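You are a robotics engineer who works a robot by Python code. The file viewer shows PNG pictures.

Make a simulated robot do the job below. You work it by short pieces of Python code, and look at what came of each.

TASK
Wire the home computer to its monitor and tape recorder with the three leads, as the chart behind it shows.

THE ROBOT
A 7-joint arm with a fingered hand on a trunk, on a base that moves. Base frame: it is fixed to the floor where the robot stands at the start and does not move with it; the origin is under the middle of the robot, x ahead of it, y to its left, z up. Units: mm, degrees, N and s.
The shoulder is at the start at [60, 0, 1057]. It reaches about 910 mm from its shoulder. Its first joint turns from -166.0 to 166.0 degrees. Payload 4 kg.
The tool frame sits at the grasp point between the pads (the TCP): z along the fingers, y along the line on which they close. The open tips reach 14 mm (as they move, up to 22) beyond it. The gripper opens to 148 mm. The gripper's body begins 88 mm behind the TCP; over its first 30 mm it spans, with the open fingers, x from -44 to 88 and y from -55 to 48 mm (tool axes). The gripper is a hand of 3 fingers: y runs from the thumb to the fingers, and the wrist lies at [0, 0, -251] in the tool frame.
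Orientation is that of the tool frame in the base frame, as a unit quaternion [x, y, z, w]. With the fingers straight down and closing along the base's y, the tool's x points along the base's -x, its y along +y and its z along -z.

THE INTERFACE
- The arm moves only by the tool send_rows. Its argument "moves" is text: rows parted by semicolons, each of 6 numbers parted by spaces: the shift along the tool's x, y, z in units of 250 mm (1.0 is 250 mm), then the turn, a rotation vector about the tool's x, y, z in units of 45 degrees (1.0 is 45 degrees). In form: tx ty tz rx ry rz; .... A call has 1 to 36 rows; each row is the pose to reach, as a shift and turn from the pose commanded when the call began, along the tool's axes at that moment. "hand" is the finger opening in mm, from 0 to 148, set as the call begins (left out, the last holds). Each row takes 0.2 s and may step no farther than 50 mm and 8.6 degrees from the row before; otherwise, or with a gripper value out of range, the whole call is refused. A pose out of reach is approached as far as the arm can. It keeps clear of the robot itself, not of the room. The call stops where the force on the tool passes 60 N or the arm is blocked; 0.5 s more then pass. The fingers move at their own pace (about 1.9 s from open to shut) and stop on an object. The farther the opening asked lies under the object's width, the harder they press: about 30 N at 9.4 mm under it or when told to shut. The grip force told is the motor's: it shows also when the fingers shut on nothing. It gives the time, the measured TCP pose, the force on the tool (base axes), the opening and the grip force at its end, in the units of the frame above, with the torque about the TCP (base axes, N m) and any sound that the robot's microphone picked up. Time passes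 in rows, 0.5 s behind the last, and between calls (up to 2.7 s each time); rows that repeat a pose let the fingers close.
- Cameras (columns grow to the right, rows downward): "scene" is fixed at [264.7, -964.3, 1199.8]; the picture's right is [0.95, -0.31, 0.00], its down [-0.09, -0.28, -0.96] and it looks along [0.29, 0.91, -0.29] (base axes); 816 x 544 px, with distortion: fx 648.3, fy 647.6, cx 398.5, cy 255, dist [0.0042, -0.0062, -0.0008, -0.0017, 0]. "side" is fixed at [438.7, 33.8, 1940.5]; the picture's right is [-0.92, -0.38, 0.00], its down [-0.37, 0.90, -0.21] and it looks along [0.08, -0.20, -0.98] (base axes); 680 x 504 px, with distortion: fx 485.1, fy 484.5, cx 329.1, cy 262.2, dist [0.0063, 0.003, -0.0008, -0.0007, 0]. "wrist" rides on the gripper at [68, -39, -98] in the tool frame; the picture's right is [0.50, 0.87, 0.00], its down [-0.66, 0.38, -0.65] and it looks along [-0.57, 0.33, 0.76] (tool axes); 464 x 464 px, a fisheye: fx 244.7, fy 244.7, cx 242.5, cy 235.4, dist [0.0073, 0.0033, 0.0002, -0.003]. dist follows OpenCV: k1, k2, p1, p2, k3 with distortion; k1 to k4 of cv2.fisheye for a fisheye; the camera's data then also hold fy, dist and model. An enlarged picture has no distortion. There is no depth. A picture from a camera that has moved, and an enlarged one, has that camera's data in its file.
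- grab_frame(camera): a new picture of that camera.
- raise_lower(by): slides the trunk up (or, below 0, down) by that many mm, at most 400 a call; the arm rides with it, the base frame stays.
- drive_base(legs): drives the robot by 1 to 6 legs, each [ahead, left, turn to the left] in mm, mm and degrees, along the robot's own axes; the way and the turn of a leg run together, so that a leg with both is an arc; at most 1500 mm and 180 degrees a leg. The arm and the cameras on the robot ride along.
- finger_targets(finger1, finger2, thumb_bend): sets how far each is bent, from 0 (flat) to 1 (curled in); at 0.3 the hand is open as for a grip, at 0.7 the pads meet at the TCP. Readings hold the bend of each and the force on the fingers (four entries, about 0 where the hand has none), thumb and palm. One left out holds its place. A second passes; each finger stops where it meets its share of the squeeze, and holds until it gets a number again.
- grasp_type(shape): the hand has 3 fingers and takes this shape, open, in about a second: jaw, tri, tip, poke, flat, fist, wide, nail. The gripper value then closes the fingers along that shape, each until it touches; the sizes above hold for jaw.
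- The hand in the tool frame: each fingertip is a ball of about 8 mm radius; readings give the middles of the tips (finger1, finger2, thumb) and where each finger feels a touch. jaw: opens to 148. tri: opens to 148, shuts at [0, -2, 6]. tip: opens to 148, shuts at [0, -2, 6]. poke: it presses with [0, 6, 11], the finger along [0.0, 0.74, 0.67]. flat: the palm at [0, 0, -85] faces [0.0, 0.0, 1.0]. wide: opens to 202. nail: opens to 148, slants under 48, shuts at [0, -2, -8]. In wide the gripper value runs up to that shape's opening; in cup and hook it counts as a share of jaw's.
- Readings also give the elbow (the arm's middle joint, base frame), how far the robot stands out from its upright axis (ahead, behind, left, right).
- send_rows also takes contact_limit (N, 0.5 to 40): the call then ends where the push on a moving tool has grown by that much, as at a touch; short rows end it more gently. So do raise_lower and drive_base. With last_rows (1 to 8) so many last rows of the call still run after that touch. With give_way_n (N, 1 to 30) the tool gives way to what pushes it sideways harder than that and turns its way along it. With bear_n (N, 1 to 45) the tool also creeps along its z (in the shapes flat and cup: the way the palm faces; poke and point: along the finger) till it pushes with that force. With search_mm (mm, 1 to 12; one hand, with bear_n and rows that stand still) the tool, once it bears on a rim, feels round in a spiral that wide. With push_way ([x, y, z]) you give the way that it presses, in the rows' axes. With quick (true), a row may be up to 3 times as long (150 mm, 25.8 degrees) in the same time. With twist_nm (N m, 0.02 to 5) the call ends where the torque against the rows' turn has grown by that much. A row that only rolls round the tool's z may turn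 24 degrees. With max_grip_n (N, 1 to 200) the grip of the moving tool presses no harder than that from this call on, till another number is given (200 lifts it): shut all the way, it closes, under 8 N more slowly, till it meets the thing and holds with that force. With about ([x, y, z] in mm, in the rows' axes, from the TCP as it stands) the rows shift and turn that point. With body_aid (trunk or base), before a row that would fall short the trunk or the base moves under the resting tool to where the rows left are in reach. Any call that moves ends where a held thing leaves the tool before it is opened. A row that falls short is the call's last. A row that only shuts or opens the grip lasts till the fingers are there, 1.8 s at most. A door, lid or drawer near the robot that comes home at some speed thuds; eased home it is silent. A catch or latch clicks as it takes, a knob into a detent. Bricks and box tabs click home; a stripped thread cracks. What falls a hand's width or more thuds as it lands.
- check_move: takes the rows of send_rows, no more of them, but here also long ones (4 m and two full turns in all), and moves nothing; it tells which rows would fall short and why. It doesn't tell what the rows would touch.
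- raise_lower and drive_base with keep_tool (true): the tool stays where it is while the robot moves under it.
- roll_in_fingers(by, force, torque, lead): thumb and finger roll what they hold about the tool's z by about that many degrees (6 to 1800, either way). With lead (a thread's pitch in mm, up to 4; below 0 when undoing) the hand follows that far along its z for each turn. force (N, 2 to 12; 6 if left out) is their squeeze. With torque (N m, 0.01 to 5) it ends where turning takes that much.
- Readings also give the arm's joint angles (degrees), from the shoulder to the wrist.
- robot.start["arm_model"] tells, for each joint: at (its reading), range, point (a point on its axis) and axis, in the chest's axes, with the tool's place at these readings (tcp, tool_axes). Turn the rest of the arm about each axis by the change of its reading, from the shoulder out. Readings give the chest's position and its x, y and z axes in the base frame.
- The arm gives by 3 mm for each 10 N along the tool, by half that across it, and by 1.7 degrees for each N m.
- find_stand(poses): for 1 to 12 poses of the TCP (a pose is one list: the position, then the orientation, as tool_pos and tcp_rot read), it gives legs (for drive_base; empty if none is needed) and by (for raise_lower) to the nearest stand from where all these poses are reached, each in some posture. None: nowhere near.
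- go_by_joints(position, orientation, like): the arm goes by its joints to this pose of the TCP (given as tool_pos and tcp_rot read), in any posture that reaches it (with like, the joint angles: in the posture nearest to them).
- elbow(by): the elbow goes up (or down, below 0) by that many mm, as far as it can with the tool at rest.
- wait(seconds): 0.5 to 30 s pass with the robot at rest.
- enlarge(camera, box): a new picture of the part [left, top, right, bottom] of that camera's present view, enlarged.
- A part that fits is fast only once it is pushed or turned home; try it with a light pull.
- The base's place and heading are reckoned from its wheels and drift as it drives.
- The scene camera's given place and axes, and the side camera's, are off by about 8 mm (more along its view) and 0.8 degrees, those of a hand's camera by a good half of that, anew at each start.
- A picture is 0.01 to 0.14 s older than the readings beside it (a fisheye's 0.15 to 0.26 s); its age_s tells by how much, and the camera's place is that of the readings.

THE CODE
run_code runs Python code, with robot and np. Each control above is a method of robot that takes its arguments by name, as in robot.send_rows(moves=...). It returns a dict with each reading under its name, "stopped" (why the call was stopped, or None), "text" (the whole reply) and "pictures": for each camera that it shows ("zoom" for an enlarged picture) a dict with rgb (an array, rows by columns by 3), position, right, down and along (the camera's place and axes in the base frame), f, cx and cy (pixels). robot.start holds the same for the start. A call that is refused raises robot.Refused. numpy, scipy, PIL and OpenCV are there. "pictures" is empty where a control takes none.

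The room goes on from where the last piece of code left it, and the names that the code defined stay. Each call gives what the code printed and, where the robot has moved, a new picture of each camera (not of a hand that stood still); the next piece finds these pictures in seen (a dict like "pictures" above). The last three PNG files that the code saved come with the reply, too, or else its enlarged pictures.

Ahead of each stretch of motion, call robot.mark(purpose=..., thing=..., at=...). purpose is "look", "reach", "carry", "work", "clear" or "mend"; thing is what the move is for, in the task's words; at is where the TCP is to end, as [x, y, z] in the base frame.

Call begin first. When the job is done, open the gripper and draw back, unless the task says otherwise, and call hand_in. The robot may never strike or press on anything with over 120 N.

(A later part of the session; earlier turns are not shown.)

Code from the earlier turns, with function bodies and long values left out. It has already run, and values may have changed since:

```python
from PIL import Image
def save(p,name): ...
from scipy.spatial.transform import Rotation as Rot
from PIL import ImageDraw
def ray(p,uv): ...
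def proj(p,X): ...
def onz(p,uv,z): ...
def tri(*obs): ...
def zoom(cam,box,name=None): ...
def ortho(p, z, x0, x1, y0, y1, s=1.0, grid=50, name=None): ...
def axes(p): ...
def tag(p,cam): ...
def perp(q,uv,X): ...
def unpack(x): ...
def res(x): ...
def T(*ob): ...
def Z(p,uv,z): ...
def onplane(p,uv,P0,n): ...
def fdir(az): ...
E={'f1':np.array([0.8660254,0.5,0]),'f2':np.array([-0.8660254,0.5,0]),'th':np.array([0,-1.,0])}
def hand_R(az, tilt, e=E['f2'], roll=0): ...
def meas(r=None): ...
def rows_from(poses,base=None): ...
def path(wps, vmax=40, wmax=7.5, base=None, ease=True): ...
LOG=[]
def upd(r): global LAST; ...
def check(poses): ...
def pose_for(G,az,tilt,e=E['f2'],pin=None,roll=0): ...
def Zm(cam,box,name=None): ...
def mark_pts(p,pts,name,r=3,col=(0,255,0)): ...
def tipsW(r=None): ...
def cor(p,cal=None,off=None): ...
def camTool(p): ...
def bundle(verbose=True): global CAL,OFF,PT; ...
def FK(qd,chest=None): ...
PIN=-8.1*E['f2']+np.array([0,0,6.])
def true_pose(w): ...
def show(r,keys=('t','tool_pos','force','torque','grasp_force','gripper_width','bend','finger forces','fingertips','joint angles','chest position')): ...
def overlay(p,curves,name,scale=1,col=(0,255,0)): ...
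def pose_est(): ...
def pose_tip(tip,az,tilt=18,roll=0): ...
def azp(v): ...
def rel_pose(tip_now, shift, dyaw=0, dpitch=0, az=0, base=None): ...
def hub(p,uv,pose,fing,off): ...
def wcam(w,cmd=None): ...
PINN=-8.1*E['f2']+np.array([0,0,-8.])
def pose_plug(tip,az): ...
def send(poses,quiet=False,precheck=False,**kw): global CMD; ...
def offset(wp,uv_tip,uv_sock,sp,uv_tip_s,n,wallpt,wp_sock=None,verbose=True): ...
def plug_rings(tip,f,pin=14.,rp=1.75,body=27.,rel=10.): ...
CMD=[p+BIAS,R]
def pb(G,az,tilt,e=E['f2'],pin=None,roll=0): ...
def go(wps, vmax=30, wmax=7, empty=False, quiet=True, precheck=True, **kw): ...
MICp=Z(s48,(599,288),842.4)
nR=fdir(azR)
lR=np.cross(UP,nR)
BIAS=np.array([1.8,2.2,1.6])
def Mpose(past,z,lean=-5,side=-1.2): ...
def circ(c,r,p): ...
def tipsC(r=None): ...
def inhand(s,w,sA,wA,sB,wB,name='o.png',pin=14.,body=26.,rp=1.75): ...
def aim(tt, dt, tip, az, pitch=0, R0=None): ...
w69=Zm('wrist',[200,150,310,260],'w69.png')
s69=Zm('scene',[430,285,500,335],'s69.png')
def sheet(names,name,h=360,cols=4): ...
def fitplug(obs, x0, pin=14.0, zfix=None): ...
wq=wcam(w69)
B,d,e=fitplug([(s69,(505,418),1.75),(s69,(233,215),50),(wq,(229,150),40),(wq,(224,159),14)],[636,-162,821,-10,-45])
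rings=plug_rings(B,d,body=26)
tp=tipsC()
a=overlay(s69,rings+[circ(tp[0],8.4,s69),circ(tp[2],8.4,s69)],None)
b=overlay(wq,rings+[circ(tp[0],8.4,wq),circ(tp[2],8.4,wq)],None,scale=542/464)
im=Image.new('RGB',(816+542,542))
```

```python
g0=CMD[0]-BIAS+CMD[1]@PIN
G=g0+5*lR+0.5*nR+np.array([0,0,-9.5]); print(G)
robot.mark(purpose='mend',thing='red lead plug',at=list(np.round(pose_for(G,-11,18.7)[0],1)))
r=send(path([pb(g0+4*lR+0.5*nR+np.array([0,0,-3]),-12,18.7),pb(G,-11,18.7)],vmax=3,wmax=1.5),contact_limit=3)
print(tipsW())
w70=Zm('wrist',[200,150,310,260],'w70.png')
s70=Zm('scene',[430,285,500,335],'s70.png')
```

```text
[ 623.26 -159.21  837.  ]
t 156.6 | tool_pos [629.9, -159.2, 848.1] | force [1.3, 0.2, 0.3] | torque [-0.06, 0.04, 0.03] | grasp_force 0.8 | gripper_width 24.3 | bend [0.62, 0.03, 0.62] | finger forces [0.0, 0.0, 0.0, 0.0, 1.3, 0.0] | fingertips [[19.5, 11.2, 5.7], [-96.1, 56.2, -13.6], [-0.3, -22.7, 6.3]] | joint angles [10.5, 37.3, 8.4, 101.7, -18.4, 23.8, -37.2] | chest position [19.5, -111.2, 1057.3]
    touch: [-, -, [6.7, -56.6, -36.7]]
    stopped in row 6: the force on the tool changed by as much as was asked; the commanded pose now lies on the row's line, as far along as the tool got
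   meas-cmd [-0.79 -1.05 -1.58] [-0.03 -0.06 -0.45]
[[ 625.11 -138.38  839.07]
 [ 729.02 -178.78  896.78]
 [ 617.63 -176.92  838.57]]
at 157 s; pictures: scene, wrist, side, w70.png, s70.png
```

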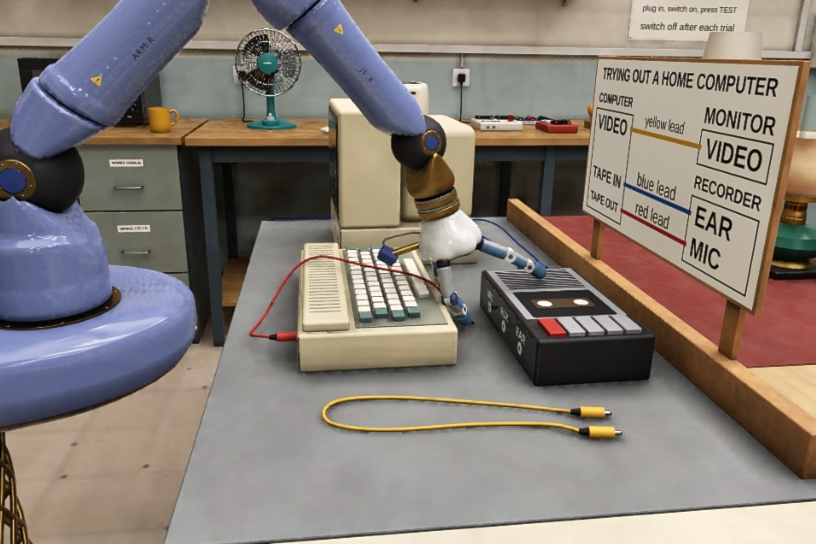

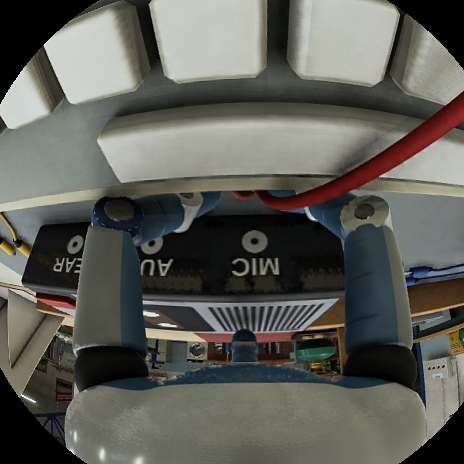

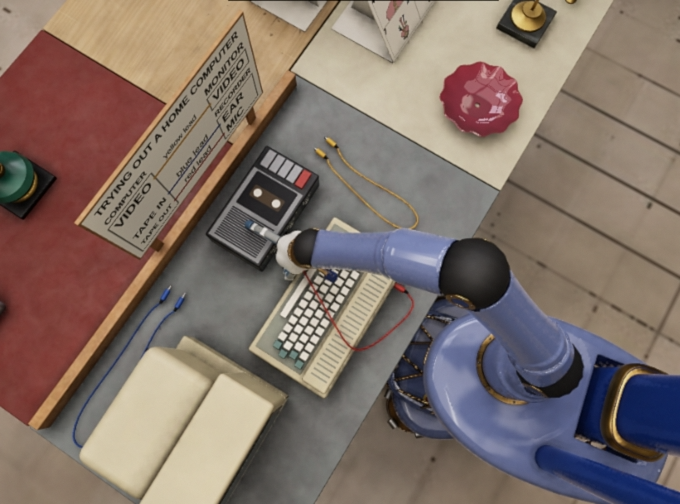

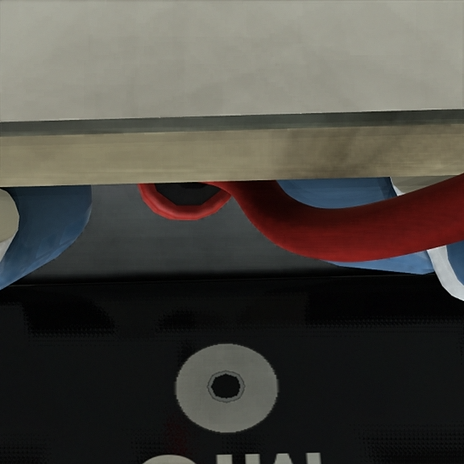

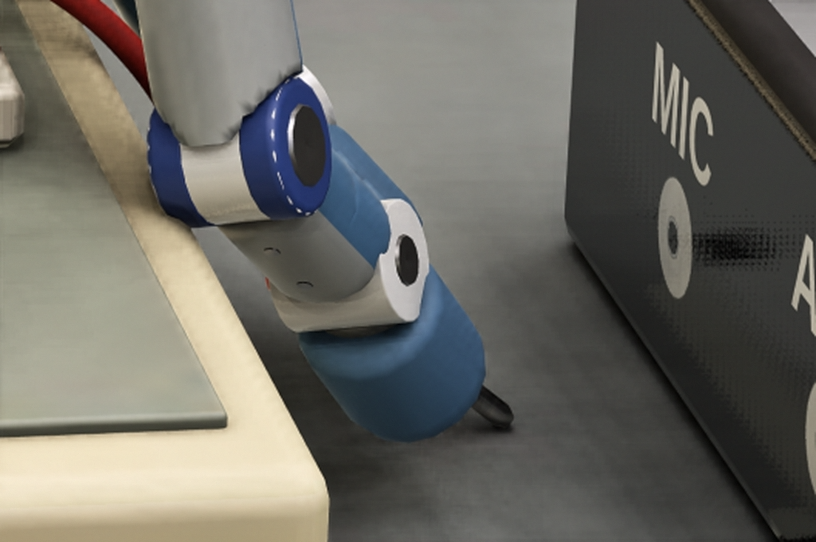

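```python
g0=CMD[0]-BIAS+CMD[1]@PIN; print(g0)
G=g0+np.array([0,0,-3.8])
r=upd(robot.finger_targets(finger1=0.645,thumb_bend=0.645)); show(r)
r=send(path([pb(G,-11,18.7)],vmax=2,wmax=1.5),contact_limit=5)
r=upd(robot.finger_targets(finger1=0.71,thumb_bend=0.705)); show(r)
print(tipsW())
w71=Zm('wrist',[200,150,310,260],'w71.png')
s71=Zm('scene',[430,285,500,335],'s71.png')
```

```text
[ 623.25 -159.24  839.8 ]
t 157.5 | tool_pos [629.8, -159.0, 848.1] | force [0.0, 0.3, -0.2] | torque [-0.02, 0.03, -0.02] | grasp_force 0.0 | gripper_width 17.2 | bend [0.64, 0.03, 0.64] | finger forces [0.0, 0.1, 0.0, 0.0, 0.1, 0.1] | fingertips [[15.3, 9.7, 6.5], [-96.1, 56.2, -13.6], [0.0, -18.1, 5.5]] | joint angles [10.8, 37.3, 8.7, 101.7, -18.5, 23.7, -37.7] | chest position [19.4, -111.2, 1057.3]
    mean force: [0.25, 0.38, 0.1]
t 158.3 | tool_pos [630.2, -159.6, 845.6] | force [2.1, 0.4, 1.2] | torque [-0.06, 0.15, 0.11] | grasp_force 1.3 | gripper_width 17.6 | bend [0.64, 0.03, 0.64] | finger forces [0.1, 0.0, 0.0, 0.1, 2.5, 0.1] | fingertips [[15.3, 9.7, 6.5], [-96.1, 56.2, -13.6], [0.3, -19.0, 6.1]] | joint angles [10.6, 37.7, 8.6, 101.5, -18.6, 23.7, -37.7] | chest position [19.4, -111.2, 1057.4]
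    touch: [-, -, [7.5, -55.0, -38.8]]
   meas-cmd [-0.5  -1.46 -0.28] [-0.17  0.21  0.17]
t 159.6 | tool_pos [628.9, -159.8, 845.0] | force [0.1, 0.7, 1.9] | torque [0.0, -0.02, 0.01] | grasp_force 4.3 | gripper_width 7.6 | bend [0.67, 0.03, 0.7] | finger forces [4.1, 0.1, 0.0, 0.1, 4.4, 0.0] | fingertips [[10.4, 8.0, 8.5], [-96.1, 56.2, -13.6], [0.3, -13.0, 9.2]] | joint angles [10.6, 37.6, 8.5, 101.8, -18.6, 23.3, -37.6] | chest position [19.2, -111.2, 1057.4]
    mean force: [0.36, -0.04, 1.11]
    touch: [[9.4, 1.8, 8.8], -, [4.4, -7.9, 9.6]]
[[ 629.22 -147.51  835.34]
 [ 728.36 -178.57  893.31]
 [ 623.35 -170.04  834.14]]
at 160 s; pictures: scene, wrist, side, w71.png, s71.png
```

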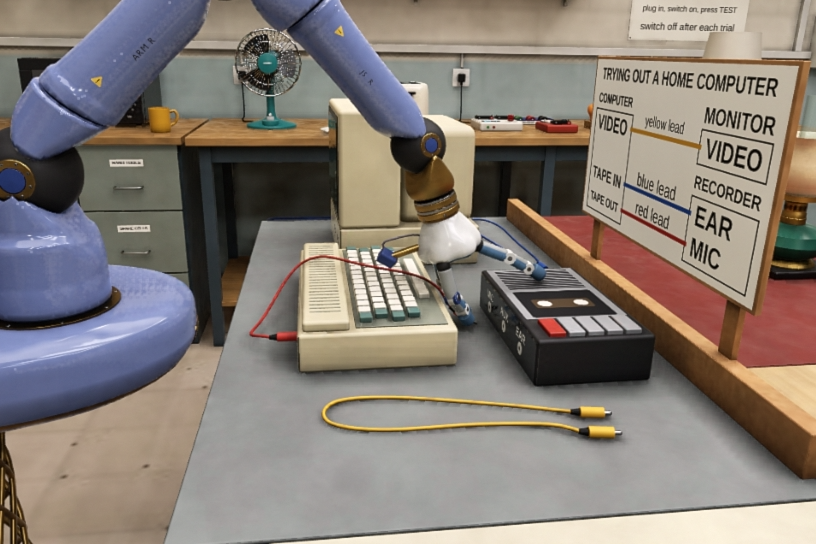

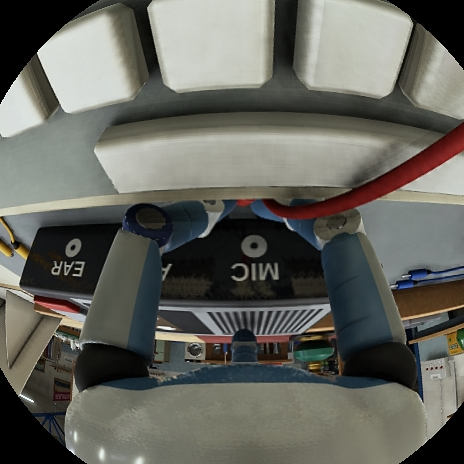

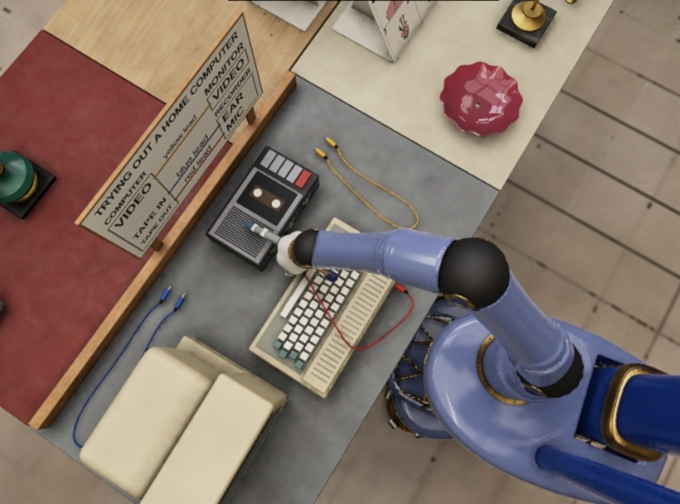

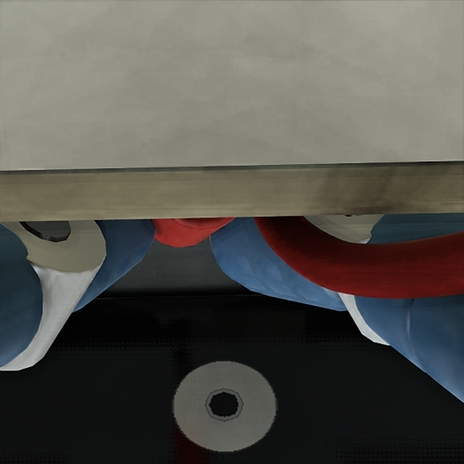

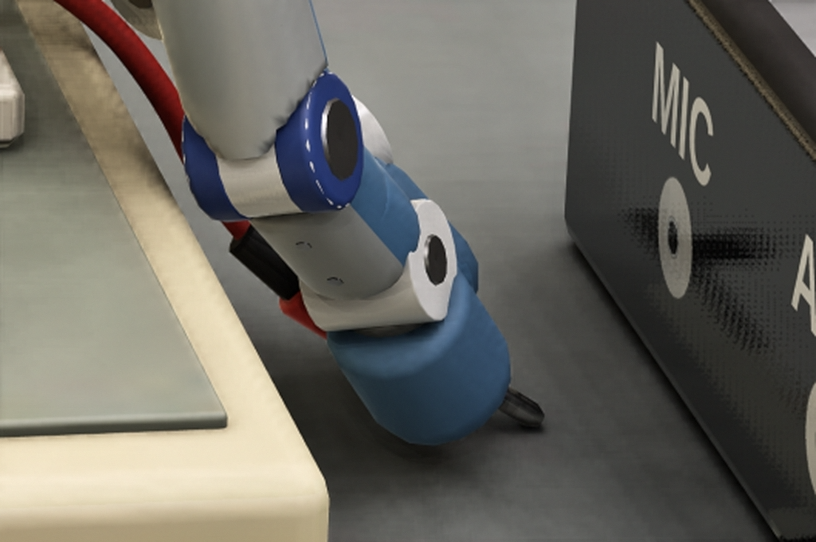

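```python
g0=CMD[0]-BIAS+CMD[1]@PIN
wps=[pb(g0+[3,0,20],-11,18.7),pb(g0+[5,0,55],-11,21),pb(g0+[16,-1,78],-11,24),pb([690,-165,912],-12,28),pb([712,-168,900],-13,30),pb([716,-169,896],-13,30)]
robot.mark(purpose='mend',thing='red lead plug',at=list(np.round(wps[-1][0]-BIAS,1)))
r=send(path(wps,vmax=13,wmax=3),precheck=True)
print(tipsW())
w72=Zm('wrist',[170,130,330,290],'w72.png')
s72=Zm('scene',[470,235,570,305],'s72.png')
```

```text
t 163.0 | tool_pos [720.6, -169.9, 904.9] | force [0.1, 0.1, 0.2] | torque [0.0, -0.04, -0.02] | grasp_force 4.0 | gripper_width 7.5 | bend [0.67, 0.03, 0.7] | finger forces [4.0, 0.1, 0.0, 0.1, 3.9, 0.0] | fingertips [[10.0, 6.9, 8.3], [-96.1, 56.2, -13.6], [0.3, -13.0, 9.2]] | joint angles [7.2, 40.0, 5.4, 88.1, -20.5, 23.8, -33.9] | chest position [19.5, -111.3, 1057.3]
    touch: [[9.4, 1.9, 9.4], -, [4.1, -7.8, 11.4]]
   meas-cmd [-1.11 -2.2  -1.95] [ 0.18  0.06 -0.21]
[[ 722.75 -159.1   895.14]
 [ 808.05 -189.98  972.19]
 [ 716.83 -180.39  893.52]]
at 163 s; pictures: scene, wrist, side, w72.png, s72.png
```

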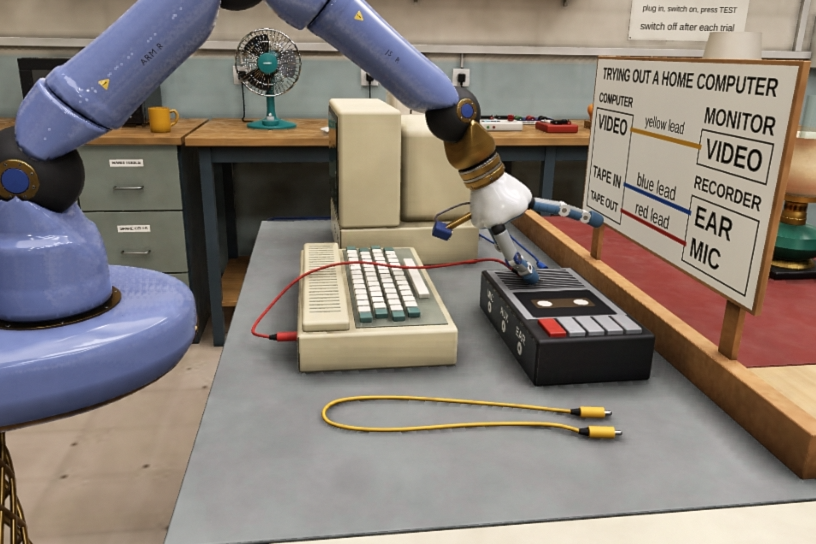

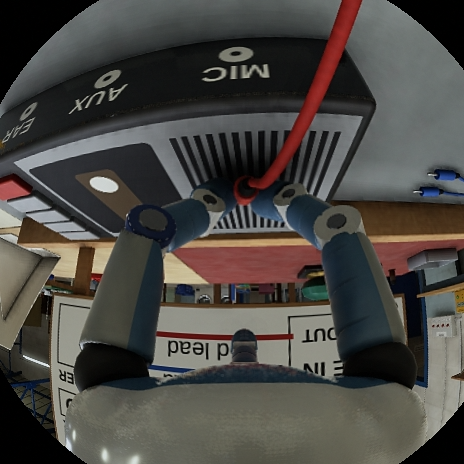

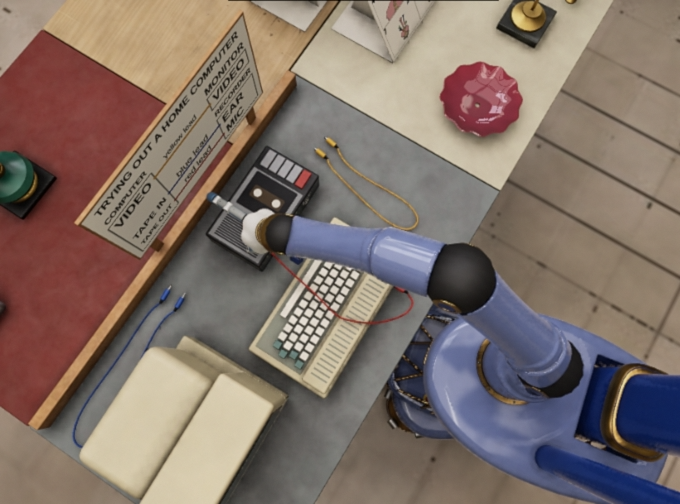

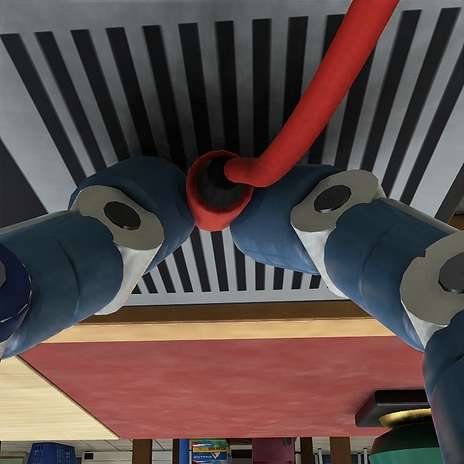

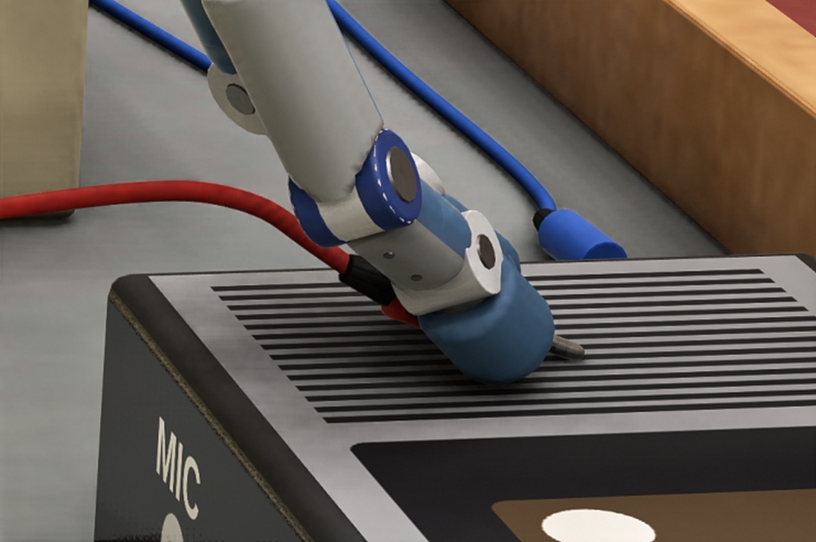

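```python
g0=CMD[0]-BIAS+CMD[1]@PIN
robot.mark(purpose='mend',thing='red lead plug',at=list(np.round(pose_for(g0+[0,0,55],-13,24)[0],1)))
r=upd(robot.finger_targets(finger1=0.61,thumb_bend=0.61)); show(r)
w73=Zm('wrist',[170,130,330,290],'w73.png')
s73=Zm('scene',[470,235,570,305],'s73.png')
```

```text
t 163.9 | tool_pos [720.4, -169.8, 905.2] | force [0.4, 0.2, -1.0] | torque [0.0, 0.01, 0.0] | grasp_force 0.0 | gripper_width 26.9 | bend [0.62, 0.03, 0.61] | finger forces [0.1, 0.0, 0.1, 0.0, 0.0, 0.0] | fingertips [[19.9, 12.1, 7.1], [-96.1, 56.2, -13.6], [-0.2, -25.1, 6.9]] | joint angles [7.2, 39.9, 5.4, 88.2, -20.5, 23.7, -33.9] | chest position [19.4, -111.2, 1057.3]
    mean force: [0.08, 0.1, 0.0]
at 164 s; pictures: scene, wrist, side, w73.png, s73.png
```

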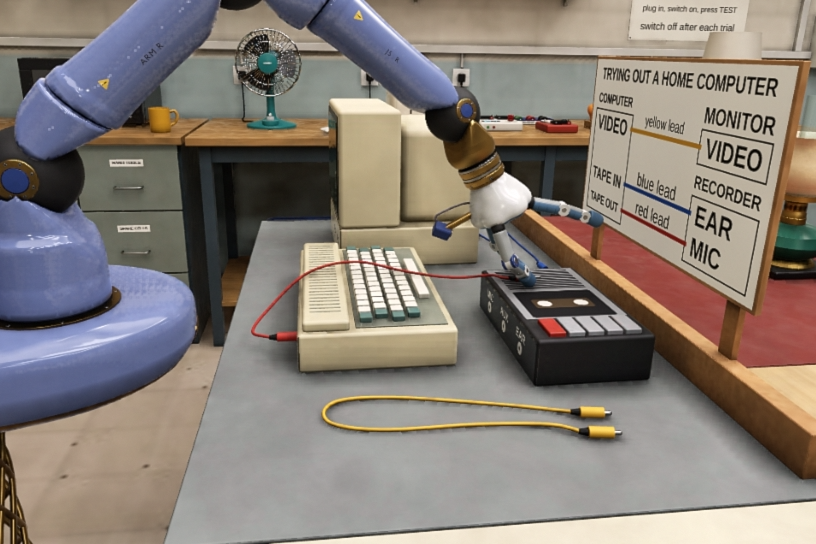

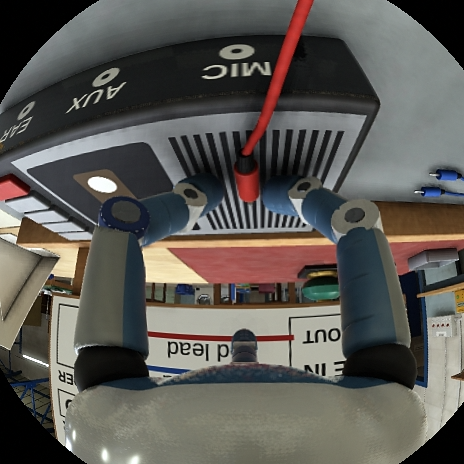

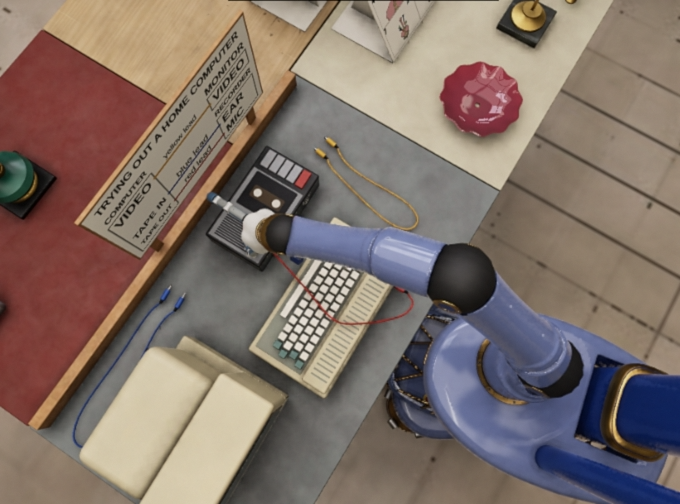

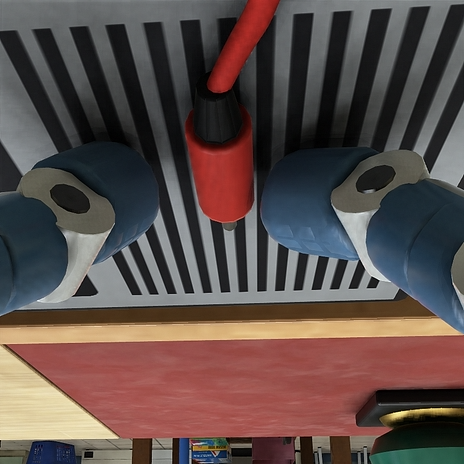

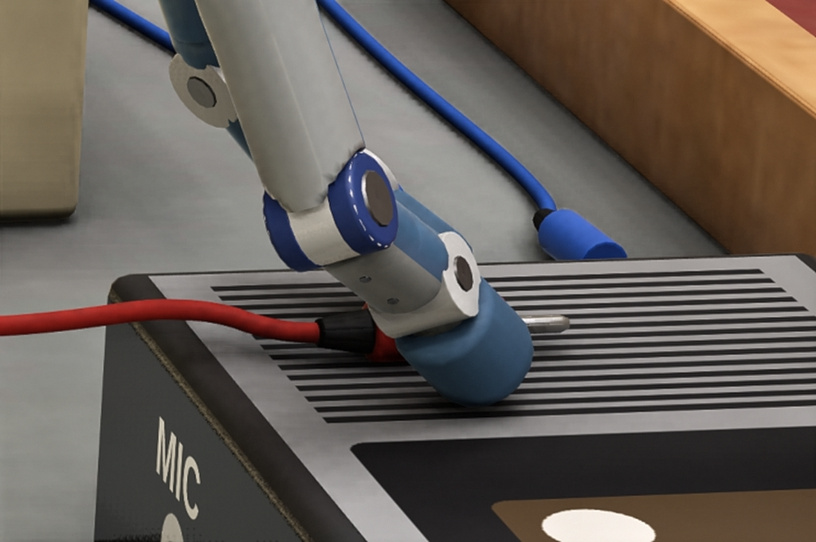

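```python
for i in (33,35,47,49,50,51):
    R=Rot.from_quat(LOG[i]['tcp_rot']).as_matrix(); print(i,'tilt %.1f'%np.degrees(np.arccos(-R[2,2])),'az',azp(R@E['f2']))
wq=wcam(w73)
B,d,e=fitplug([(s73,(569,322),0),(s73,(316,331),50),(wq,(230,231),0),(wq,(214,84),50)],[740,-168,886,-10,0])
print(B,azp(d),e)
rings=plug_rings(B,d,body=26)
a=overlay(s73,rings,None); b=overlay(wq,rings,None,scale=542/464)
im=Image.new('RGB',(816+542,542)); im.paste(a,(0,0)); im.paste(b,(816,0)); im.save('o.png')
print(B-d*28.5)
```

```text
33 tilt 24.0 az (np.float64(-110.59), np.float64(24.0))
35 tilt 23.9 az (np.float64(-110.61), np.float64(23.93))
47 tilt 23.7 az (np.float64(-44.27), np.float64(23.75))
49 tilt 24.0 az (np.float64(-0.42), np.float64(23.97))
50 tilt 22.8 az (np.float64(-1.06), np.float64(22.82))
51 tilt 22.8 az (np.float64(-0.94), np.float64(22.83))
[ 738.98 -170.58  886.19] (np.float64(-8.75), np.float64(0.67)) [ 0.3  0.1  0.8  0.3 -0.1  0.3 -0.4 -0.1 -0.8 -0.2  0.1 -0.3]
[ 710.82 -166.24  885.85]
at 164 s; pictures: o.png
```

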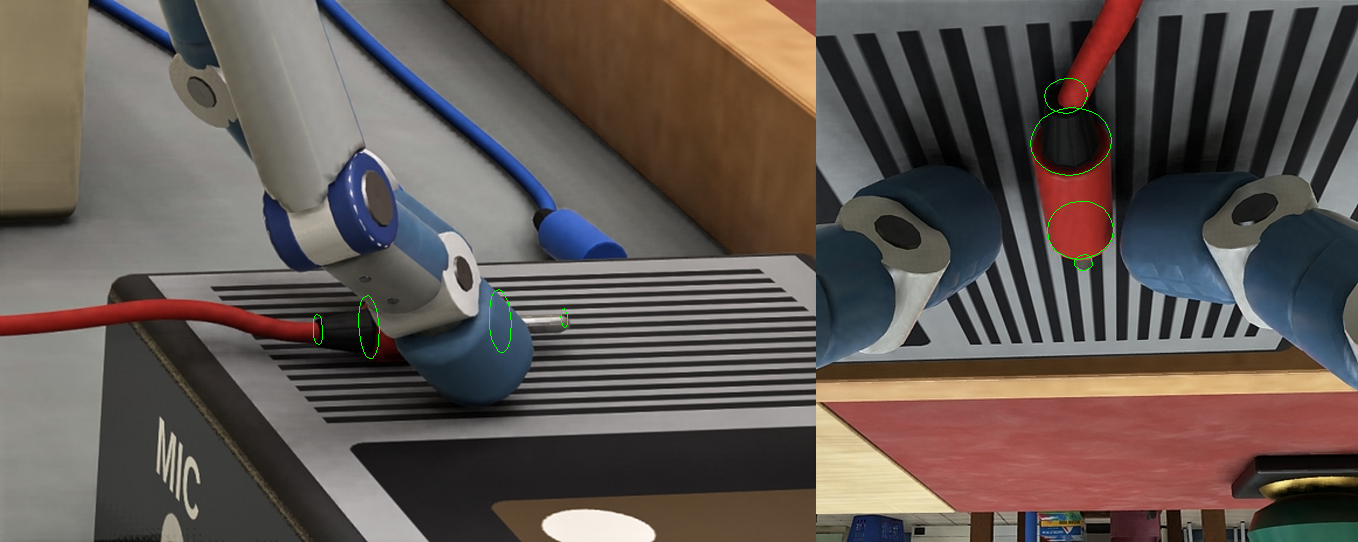

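```python
azG=-8.9
G=B-d*28.5; G[2]=889.0
g0=CMD[0]-BIAS+CMD[1]@PIN
robot.mark(purpose='reach',thing='red lead plug',at=list(np.round(pose_for(G,azG,24,pin=PINN)[0],1)))
r=go([pb(g0+[-1,0,20],-12,28),pb(G+[0,0,66],azG,24,pin=PINN)],vmax=20,wmax=4,empty=True)
r=upd(robot.grasp_type(shape='nail')); show(r)
pa=path([pb(G+[0,0,50],azG,24,pin=PINN),pb(G+[0,0,22],azG,24,pin=PINN)],vmax=4,wmax=3)
print(len(pa))
r=send(pa,hand=24)
print(tipsW())
w74=Zm('wrist',[170,130,330,290],'w74.png')
s74=Zm('scene',[470,235,570,305],'s74.png')
```

```text
t 166.3 | tool_pos [723.9, -167.3, 950.7] | force [0.0, 0.2, -0.9] | torque [-0.03, 0.03, -0.02] | grasp_force 0.0 | gripper_width 132.0 | bend [0.35, 0.29, 0.35] | finger forces [0.1, 0.0, 0.0, 0.0, 0.1, 0.0] | fingertips [[62.6, 36.0, 7.3], [-71.6, 42.3, 6.0], [0.5, -75.4, 6.2]] | joint angles [12.9, 39.7, 13.4, 78.2, -16.3, 39.7, -44.6] | chest position [19.4, -111.2, 1057.3]
13
t 169.7 | tool_pos [721.1, -167.7, 907.5] | force [0.2, -0.2, -0.9] | torque [-0.01, -0.05, -0.02] | grasp_force 0.1 | gripper_width 23.1 | bend [0.69, 0.69, 0.57] | finger forces [0.0, 0.0, 0.0, 0.0, 0.0, 0.1] | fingertips [[16.6, 10.0, -7.4], [-16.8, 9.7, -7.6], [0.0, -20.3, -7.6]] | joint angles [12.2, 42.6, 12.0, 81.2, -17.4, 33.8, -43.2] | chest position [19.4, -111.2, 1057.3]
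   meas-cmd [-2.04 -2.01 -1.09] [ 0.25 -0.03 -0.1 ]
[[ 712.32 -149.15  910.52]
 [ 735.54 -170.05  922.33]
 [ 706.14 -183.14  910.24]]
at 170 s; pictures: scene, wrist, side, w74.png, s74.png
```

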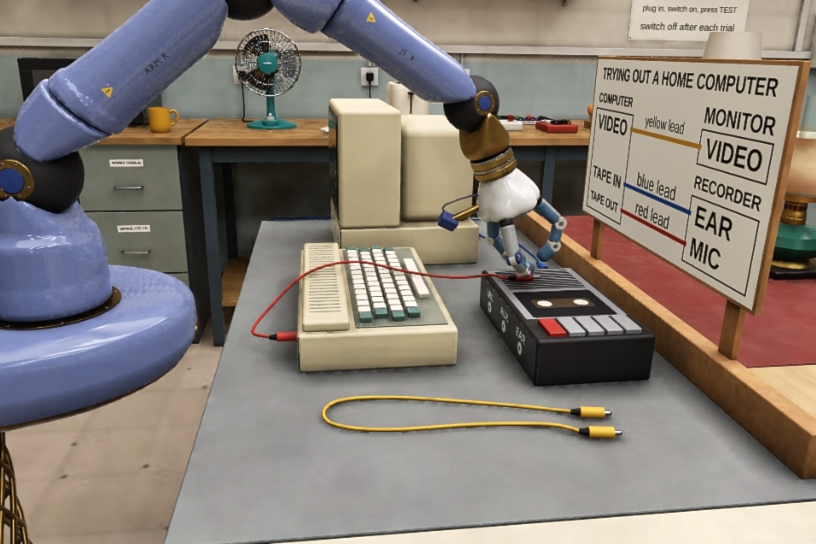

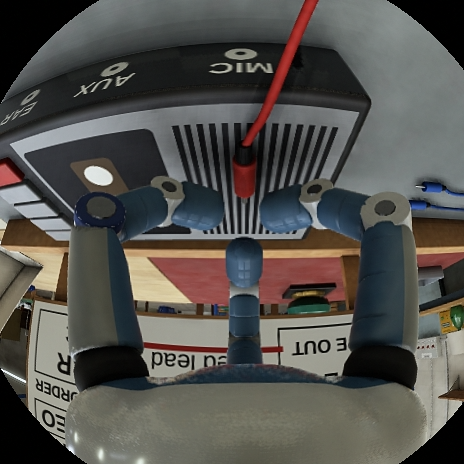

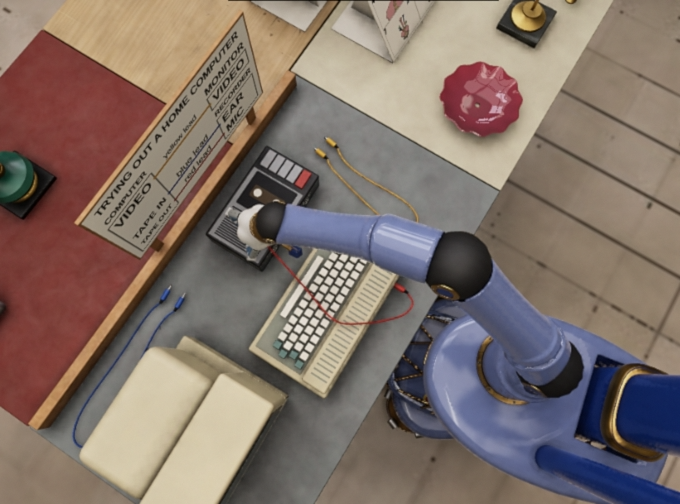

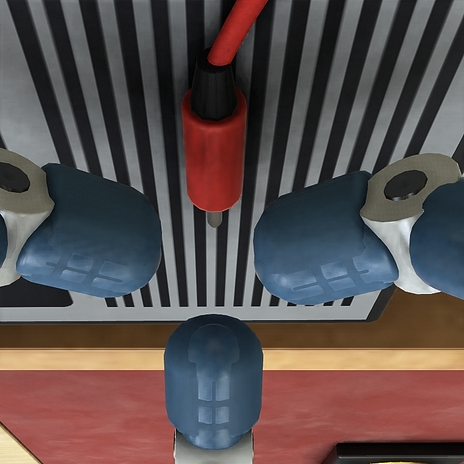

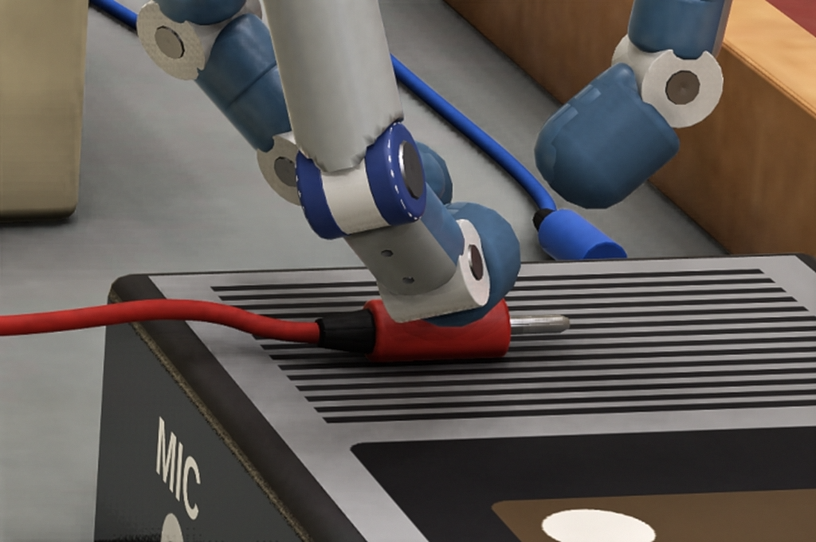

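```python
wq=wcam(w74)
B,d,e=fitplug([(s74,(569,322),0),(s74,(317,331),50),(wq,(214,226),0),(wq,(214,60),50)],[740,-168,886,-10,0])
print(B,azp(d),e)
G2=B-d*29; print(G2,G)
G=np.array([G2[0],G2[1],889.0]); azG=azp(d)[0]
r=send(path([pb(G+[0,0,8],azG,24,pin=PINN),pb(G+[0,0,-2],azG,24,pin=PINN)],vmax=4,wmax=3),contact_limit=3)
print(tipsW())
w75=Zm('wrist',[170,130,330,290],'w75.png')
s75=Zm('scene',[470,235,570,305],'s75.png')
```

```text
[ 738.81 -170.47  885.21] (np.float64(-8.64), np.float64(-0.14)) [-0.  -0.  -0.1 -0.   0.   0.   0.1  0.   0.1 -0.  -0.  -0. ]
[ 710.14 -166.11  885.28] [ 710.82 -166.24  889.  ]
t 172.0 | tool_pos [722.7, -167.4, 886.8] | force [0.2, -0.3, 2.0] | torque [-0.03, 0.03, 0.0] | grasp_force 0.0 | gripper_width 24.2 | bend [0.69, 0.69, 0.57] | finger forces [0.1, 0.0, 0.1, 0.0, 1.4, 0.0] | fingertips [[16.6, 10.3, -9.0], [-16.8, 9.7, -7.6], [0.0, -20.3, -7.6]] | joint angles [11.8, 44.4, 11.2, 81.8, -18.0, 31.5, -42.6] | chest position [19.3, -111.2, 1057.3]
    touch: [-, -, [5.0, -22.8, -0.6]]
    stopped in row 9: the force on the tool changed by as much as was asked; the commanded pose now lies on the row's line, as far along as the tool got
   meas-cmd [ 0.23 -1.89 -1.6 ] [ 0.12  0.   -0.28]
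[[ 713.43 -148.52  891.31]
 [ 737.15 -169.7   901.63]
 [ 707.76 -182.86  889.58]]
at 172 s; pictures: scene, wrist, side, w75.png, s75.png
```

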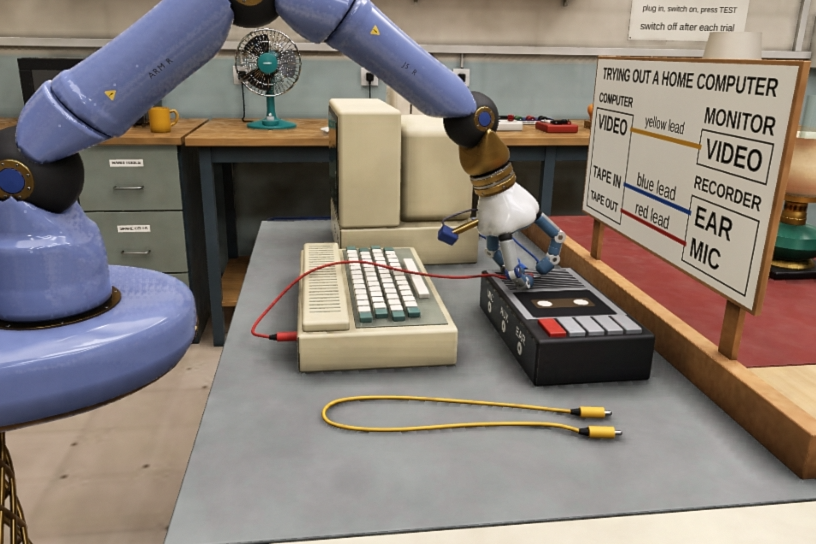

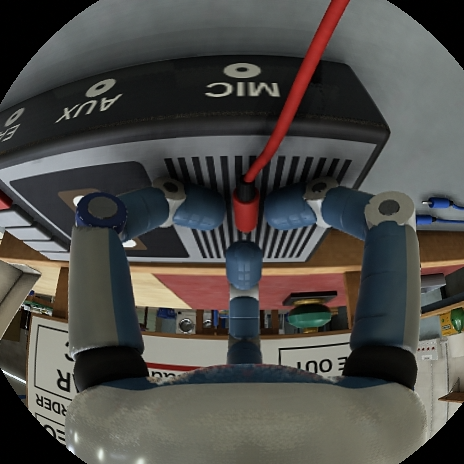

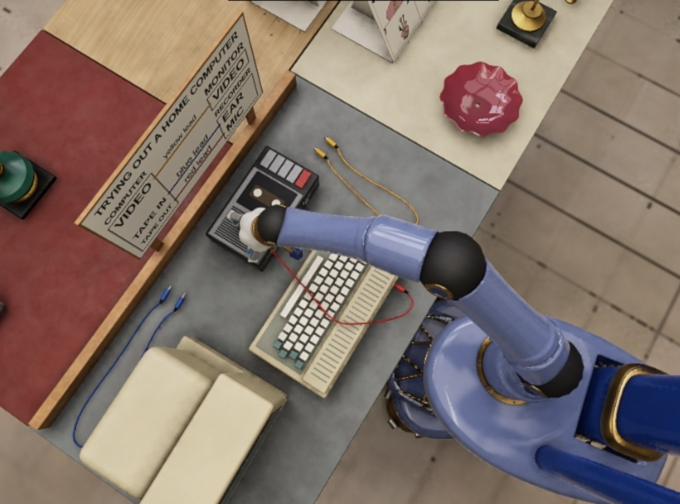

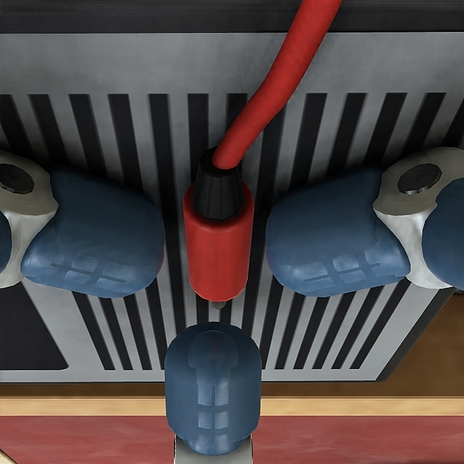

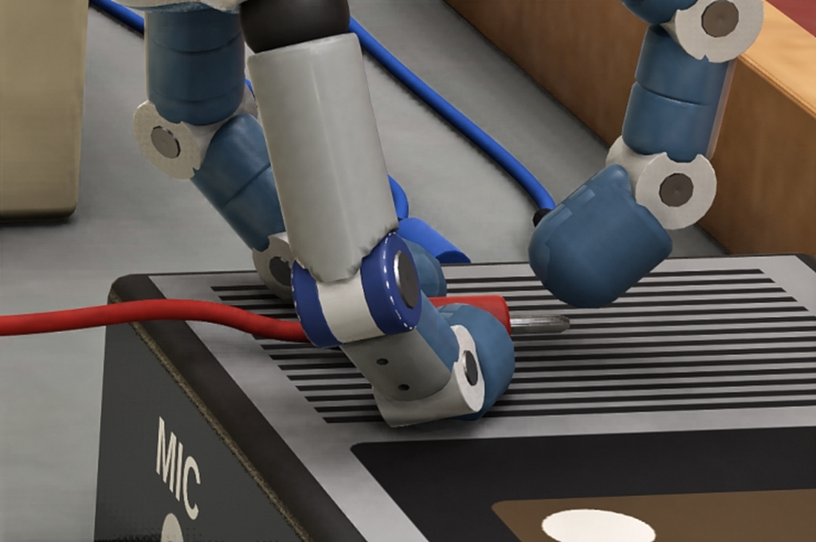

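```python
pose=(CMD[0].copy(),CMD[1].copy())
r=send([pose]*5,hand=0,max_grip_n=8,bear_n=3,push_way=list(np.round(pose[1].T@np.array([0,0,-1.]),3)))
p,R=CMD
robot.mark(purpose='carry',thing='red lead plug',at=list(np.round(p-BIAS+[0,0,22],1)))
r=send(path([(p+np.array([-2,0.3,22]),R)],vmax=7))
print(tipsW())
w76=Zm('wrist',[170,130,330,290],'w76.png')
s76=Zm('scene',[470,235,570,305],'s76.png')
```

```text
t 174.5 | tool_pos [721.9, -167.1, 884.4] | force [0.3, -0.1, 3.8] | torque [0.02, 0.01, 0.01] | grasp_force 7.7 | gripper_width 9.6 | bend [0.72, 0.74, 0.61] | finger forces [6.6, 5.7, 0.0, 0.0, 6.7, 0.0] | fingertips [[10.8, 7.4, -7.7], [-9.2, 5.0, -8.0], [0.1, -12.2, -8.7]] | joint angles [11.7, 44.5, 11.2, 81.9, -18.0, 31.2, -42.6] | chest position [19.2, -111.2, 1057.4]
    mean force: [0.59, -0.45, 3.24]
    touch: [[8.8, 1.5, -3.8], [-3.9, 1.4, -6.4], [2.9, -7.3, -4.5]]
   meas-cmd [-1.8 -2.2 -1.6] [0. 0. 0.]
t 176.0 | tool_pos [720.4, -168.1, 904.5] | force [-0.8, 0.0, 0.1] | torque [-0.02, 0.0, 0.0] | grasp_force 7.6 | gripper_width 8.1 | bend [0.72, 0.74, 0.61] | finger forces [7.5, 4.2, 0.1, 0.0, 6.8, 0.1] | fingertips [[12.2, 7.0, -8.5], [-8.4, 5.3, -8.7], [-0.6, -11.7, -7.6]] | joint angles [12.2, 42.5, 11.9, 81.7, -17.4, 33.4, -43.2] | chest position [19.4, -111.3, 1057.3]
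    touch: [[9.6, 2.2, -3.8], [-4.0, 3.2, -6.1], [3.5, -6.9, -4.7]]
   meas-cmd [-1.3 -3.5 -3.5] [-0.04  0.15 -0.12]
[[ 712.53 -154.55  909.45]
 [ 725.94 -168.62  916.47]
 [ 710.91 -177.17  909.26]]
at 176 s; pictures: scene, wrist, side, w76.png, s76.png
```

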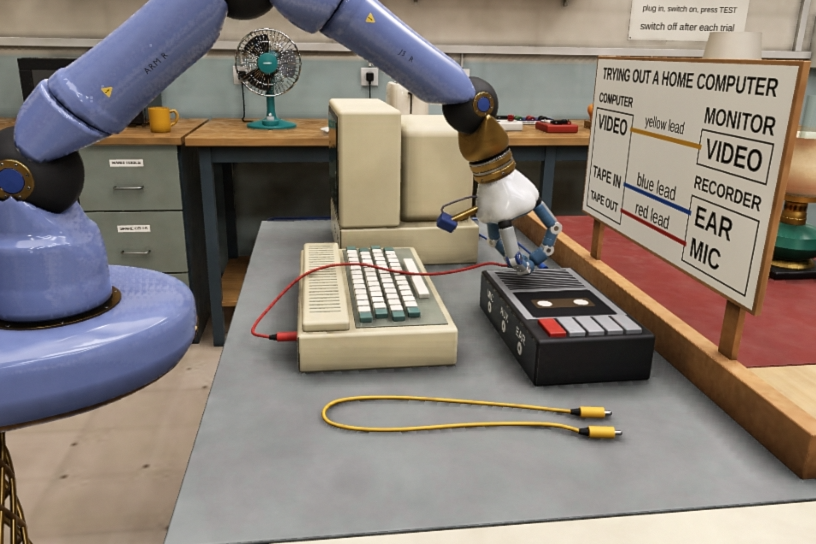

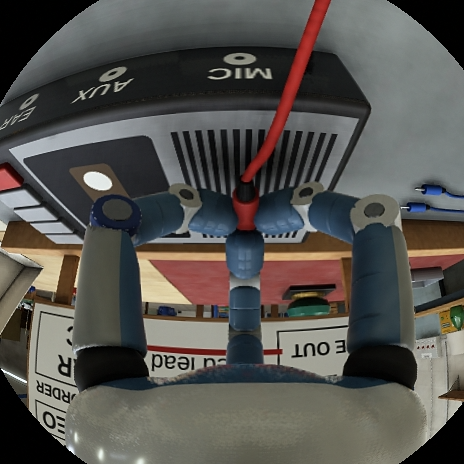

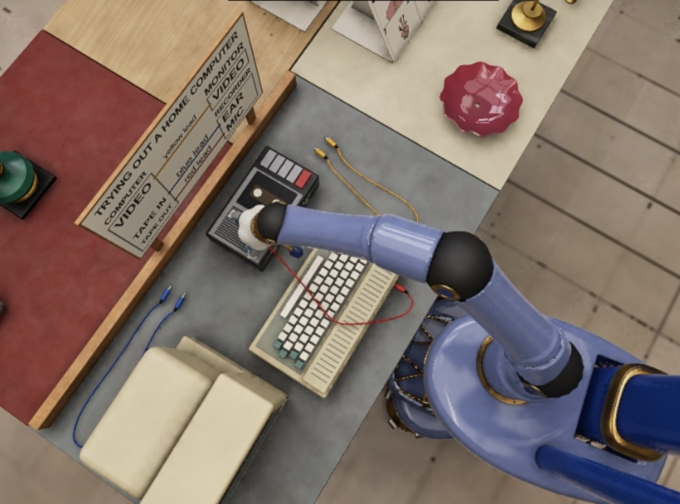

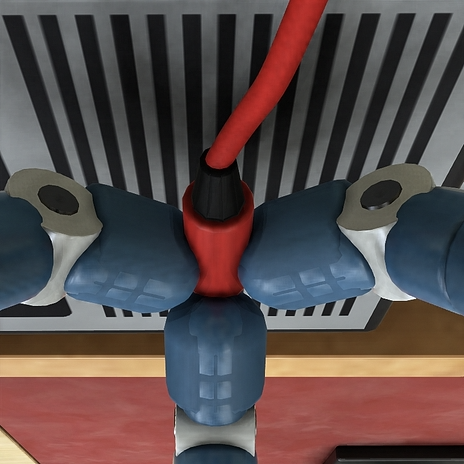

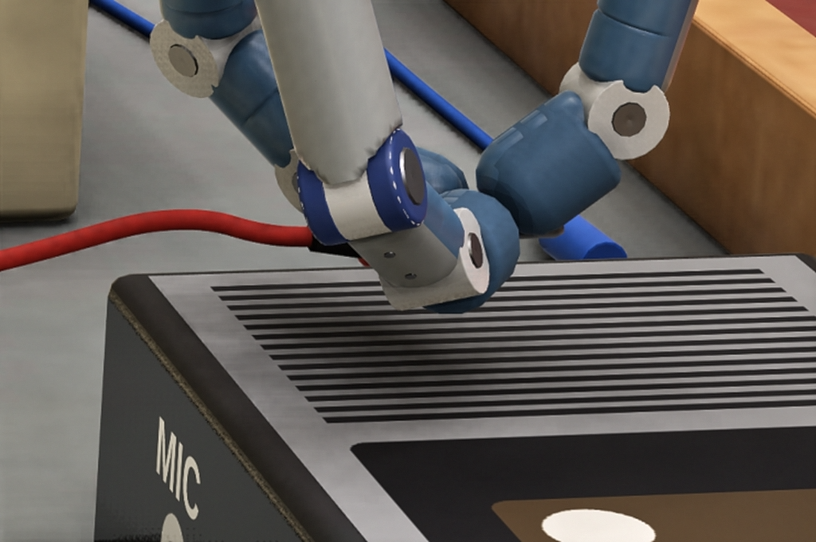

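```python
OFFS=[CMD[0]-meas()[0]]
r=upd(robot.finger_targets(finger2=0.0)); show(r)
p,R=CMD
r=send(path([(p+np.array([-70,11,12]),R)],vmax=7),precheck=True)
OFFS.append(CMD[0]-meas()[0])
print(tipsW())
w77=Zm('wrist',[190,160,300,270],'w77.png')
s77=Zm('scene',[440,235,530,295],'s77.png')
```

```text
t 177.3 | tool_pos [720.7, -167.2, 907.0] | force [-0.7, 0.5, -0.6] | torque [0.0, -0.01, -0.05] | grasp_force 8.2 | gripper_width 7.4 | bend [0.73, 0.64, 0.61] | finger forces [7.7, 0.0, 0.0, 0.1, 7.9, 0.0] | fingertips [[9.4, 7.9, -9.4], [-22.4, 12.7, -3.8], [-0.6, -11.3, -8.8]] | joint angles [12.2, 42.5, 11.9, 81.7, -17.4, 33.5, -43.2] | chest position [19.4, -111.2, 1057.3]
    mean force: [-0.12, -0.09, 0.18]
    touch: [[8.6, 3.1, -5.1], -, [3.3, -7.1, -6.5]]
t 180.2 | tool_pos [650.6, -154.0, 918.8] | force [-0.8, -0.6, 0.0] | torque [0.0, 0.0, 0.0] | grasp_force 7.1 | gripper_width 7.5 | bend [0.73, 0.6, 0.61] | finger forces [7.1, 0.0, 0.1, 0.0, 7.4, 0.1] | fingertips [[9.4, 7.9, -9.4], [-25.8, 14.5, -2.0], [-0.2, -11.7, -9.0]] | joint angles [12.3, 30.9, 11.2, 99.9, -17.5, 26.7, -40.5] | chest position [19.4, -111.2, 1057.3]
    touch: [[8.8, 2.6, -5.1], -, [3.4, -7.3, -6.2]]
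   meas-cmd [-1.1 -0.4 -1.2] [-0.11  0.04 -0.02]
[[ 644.83 -141.43  925.71]
 [ 676.45 -158.43  932.65]
 [ 640.27 -162.75  924.69]]
at 180 s; pictures: scene, wrist, side, w77.png, s77.png
```

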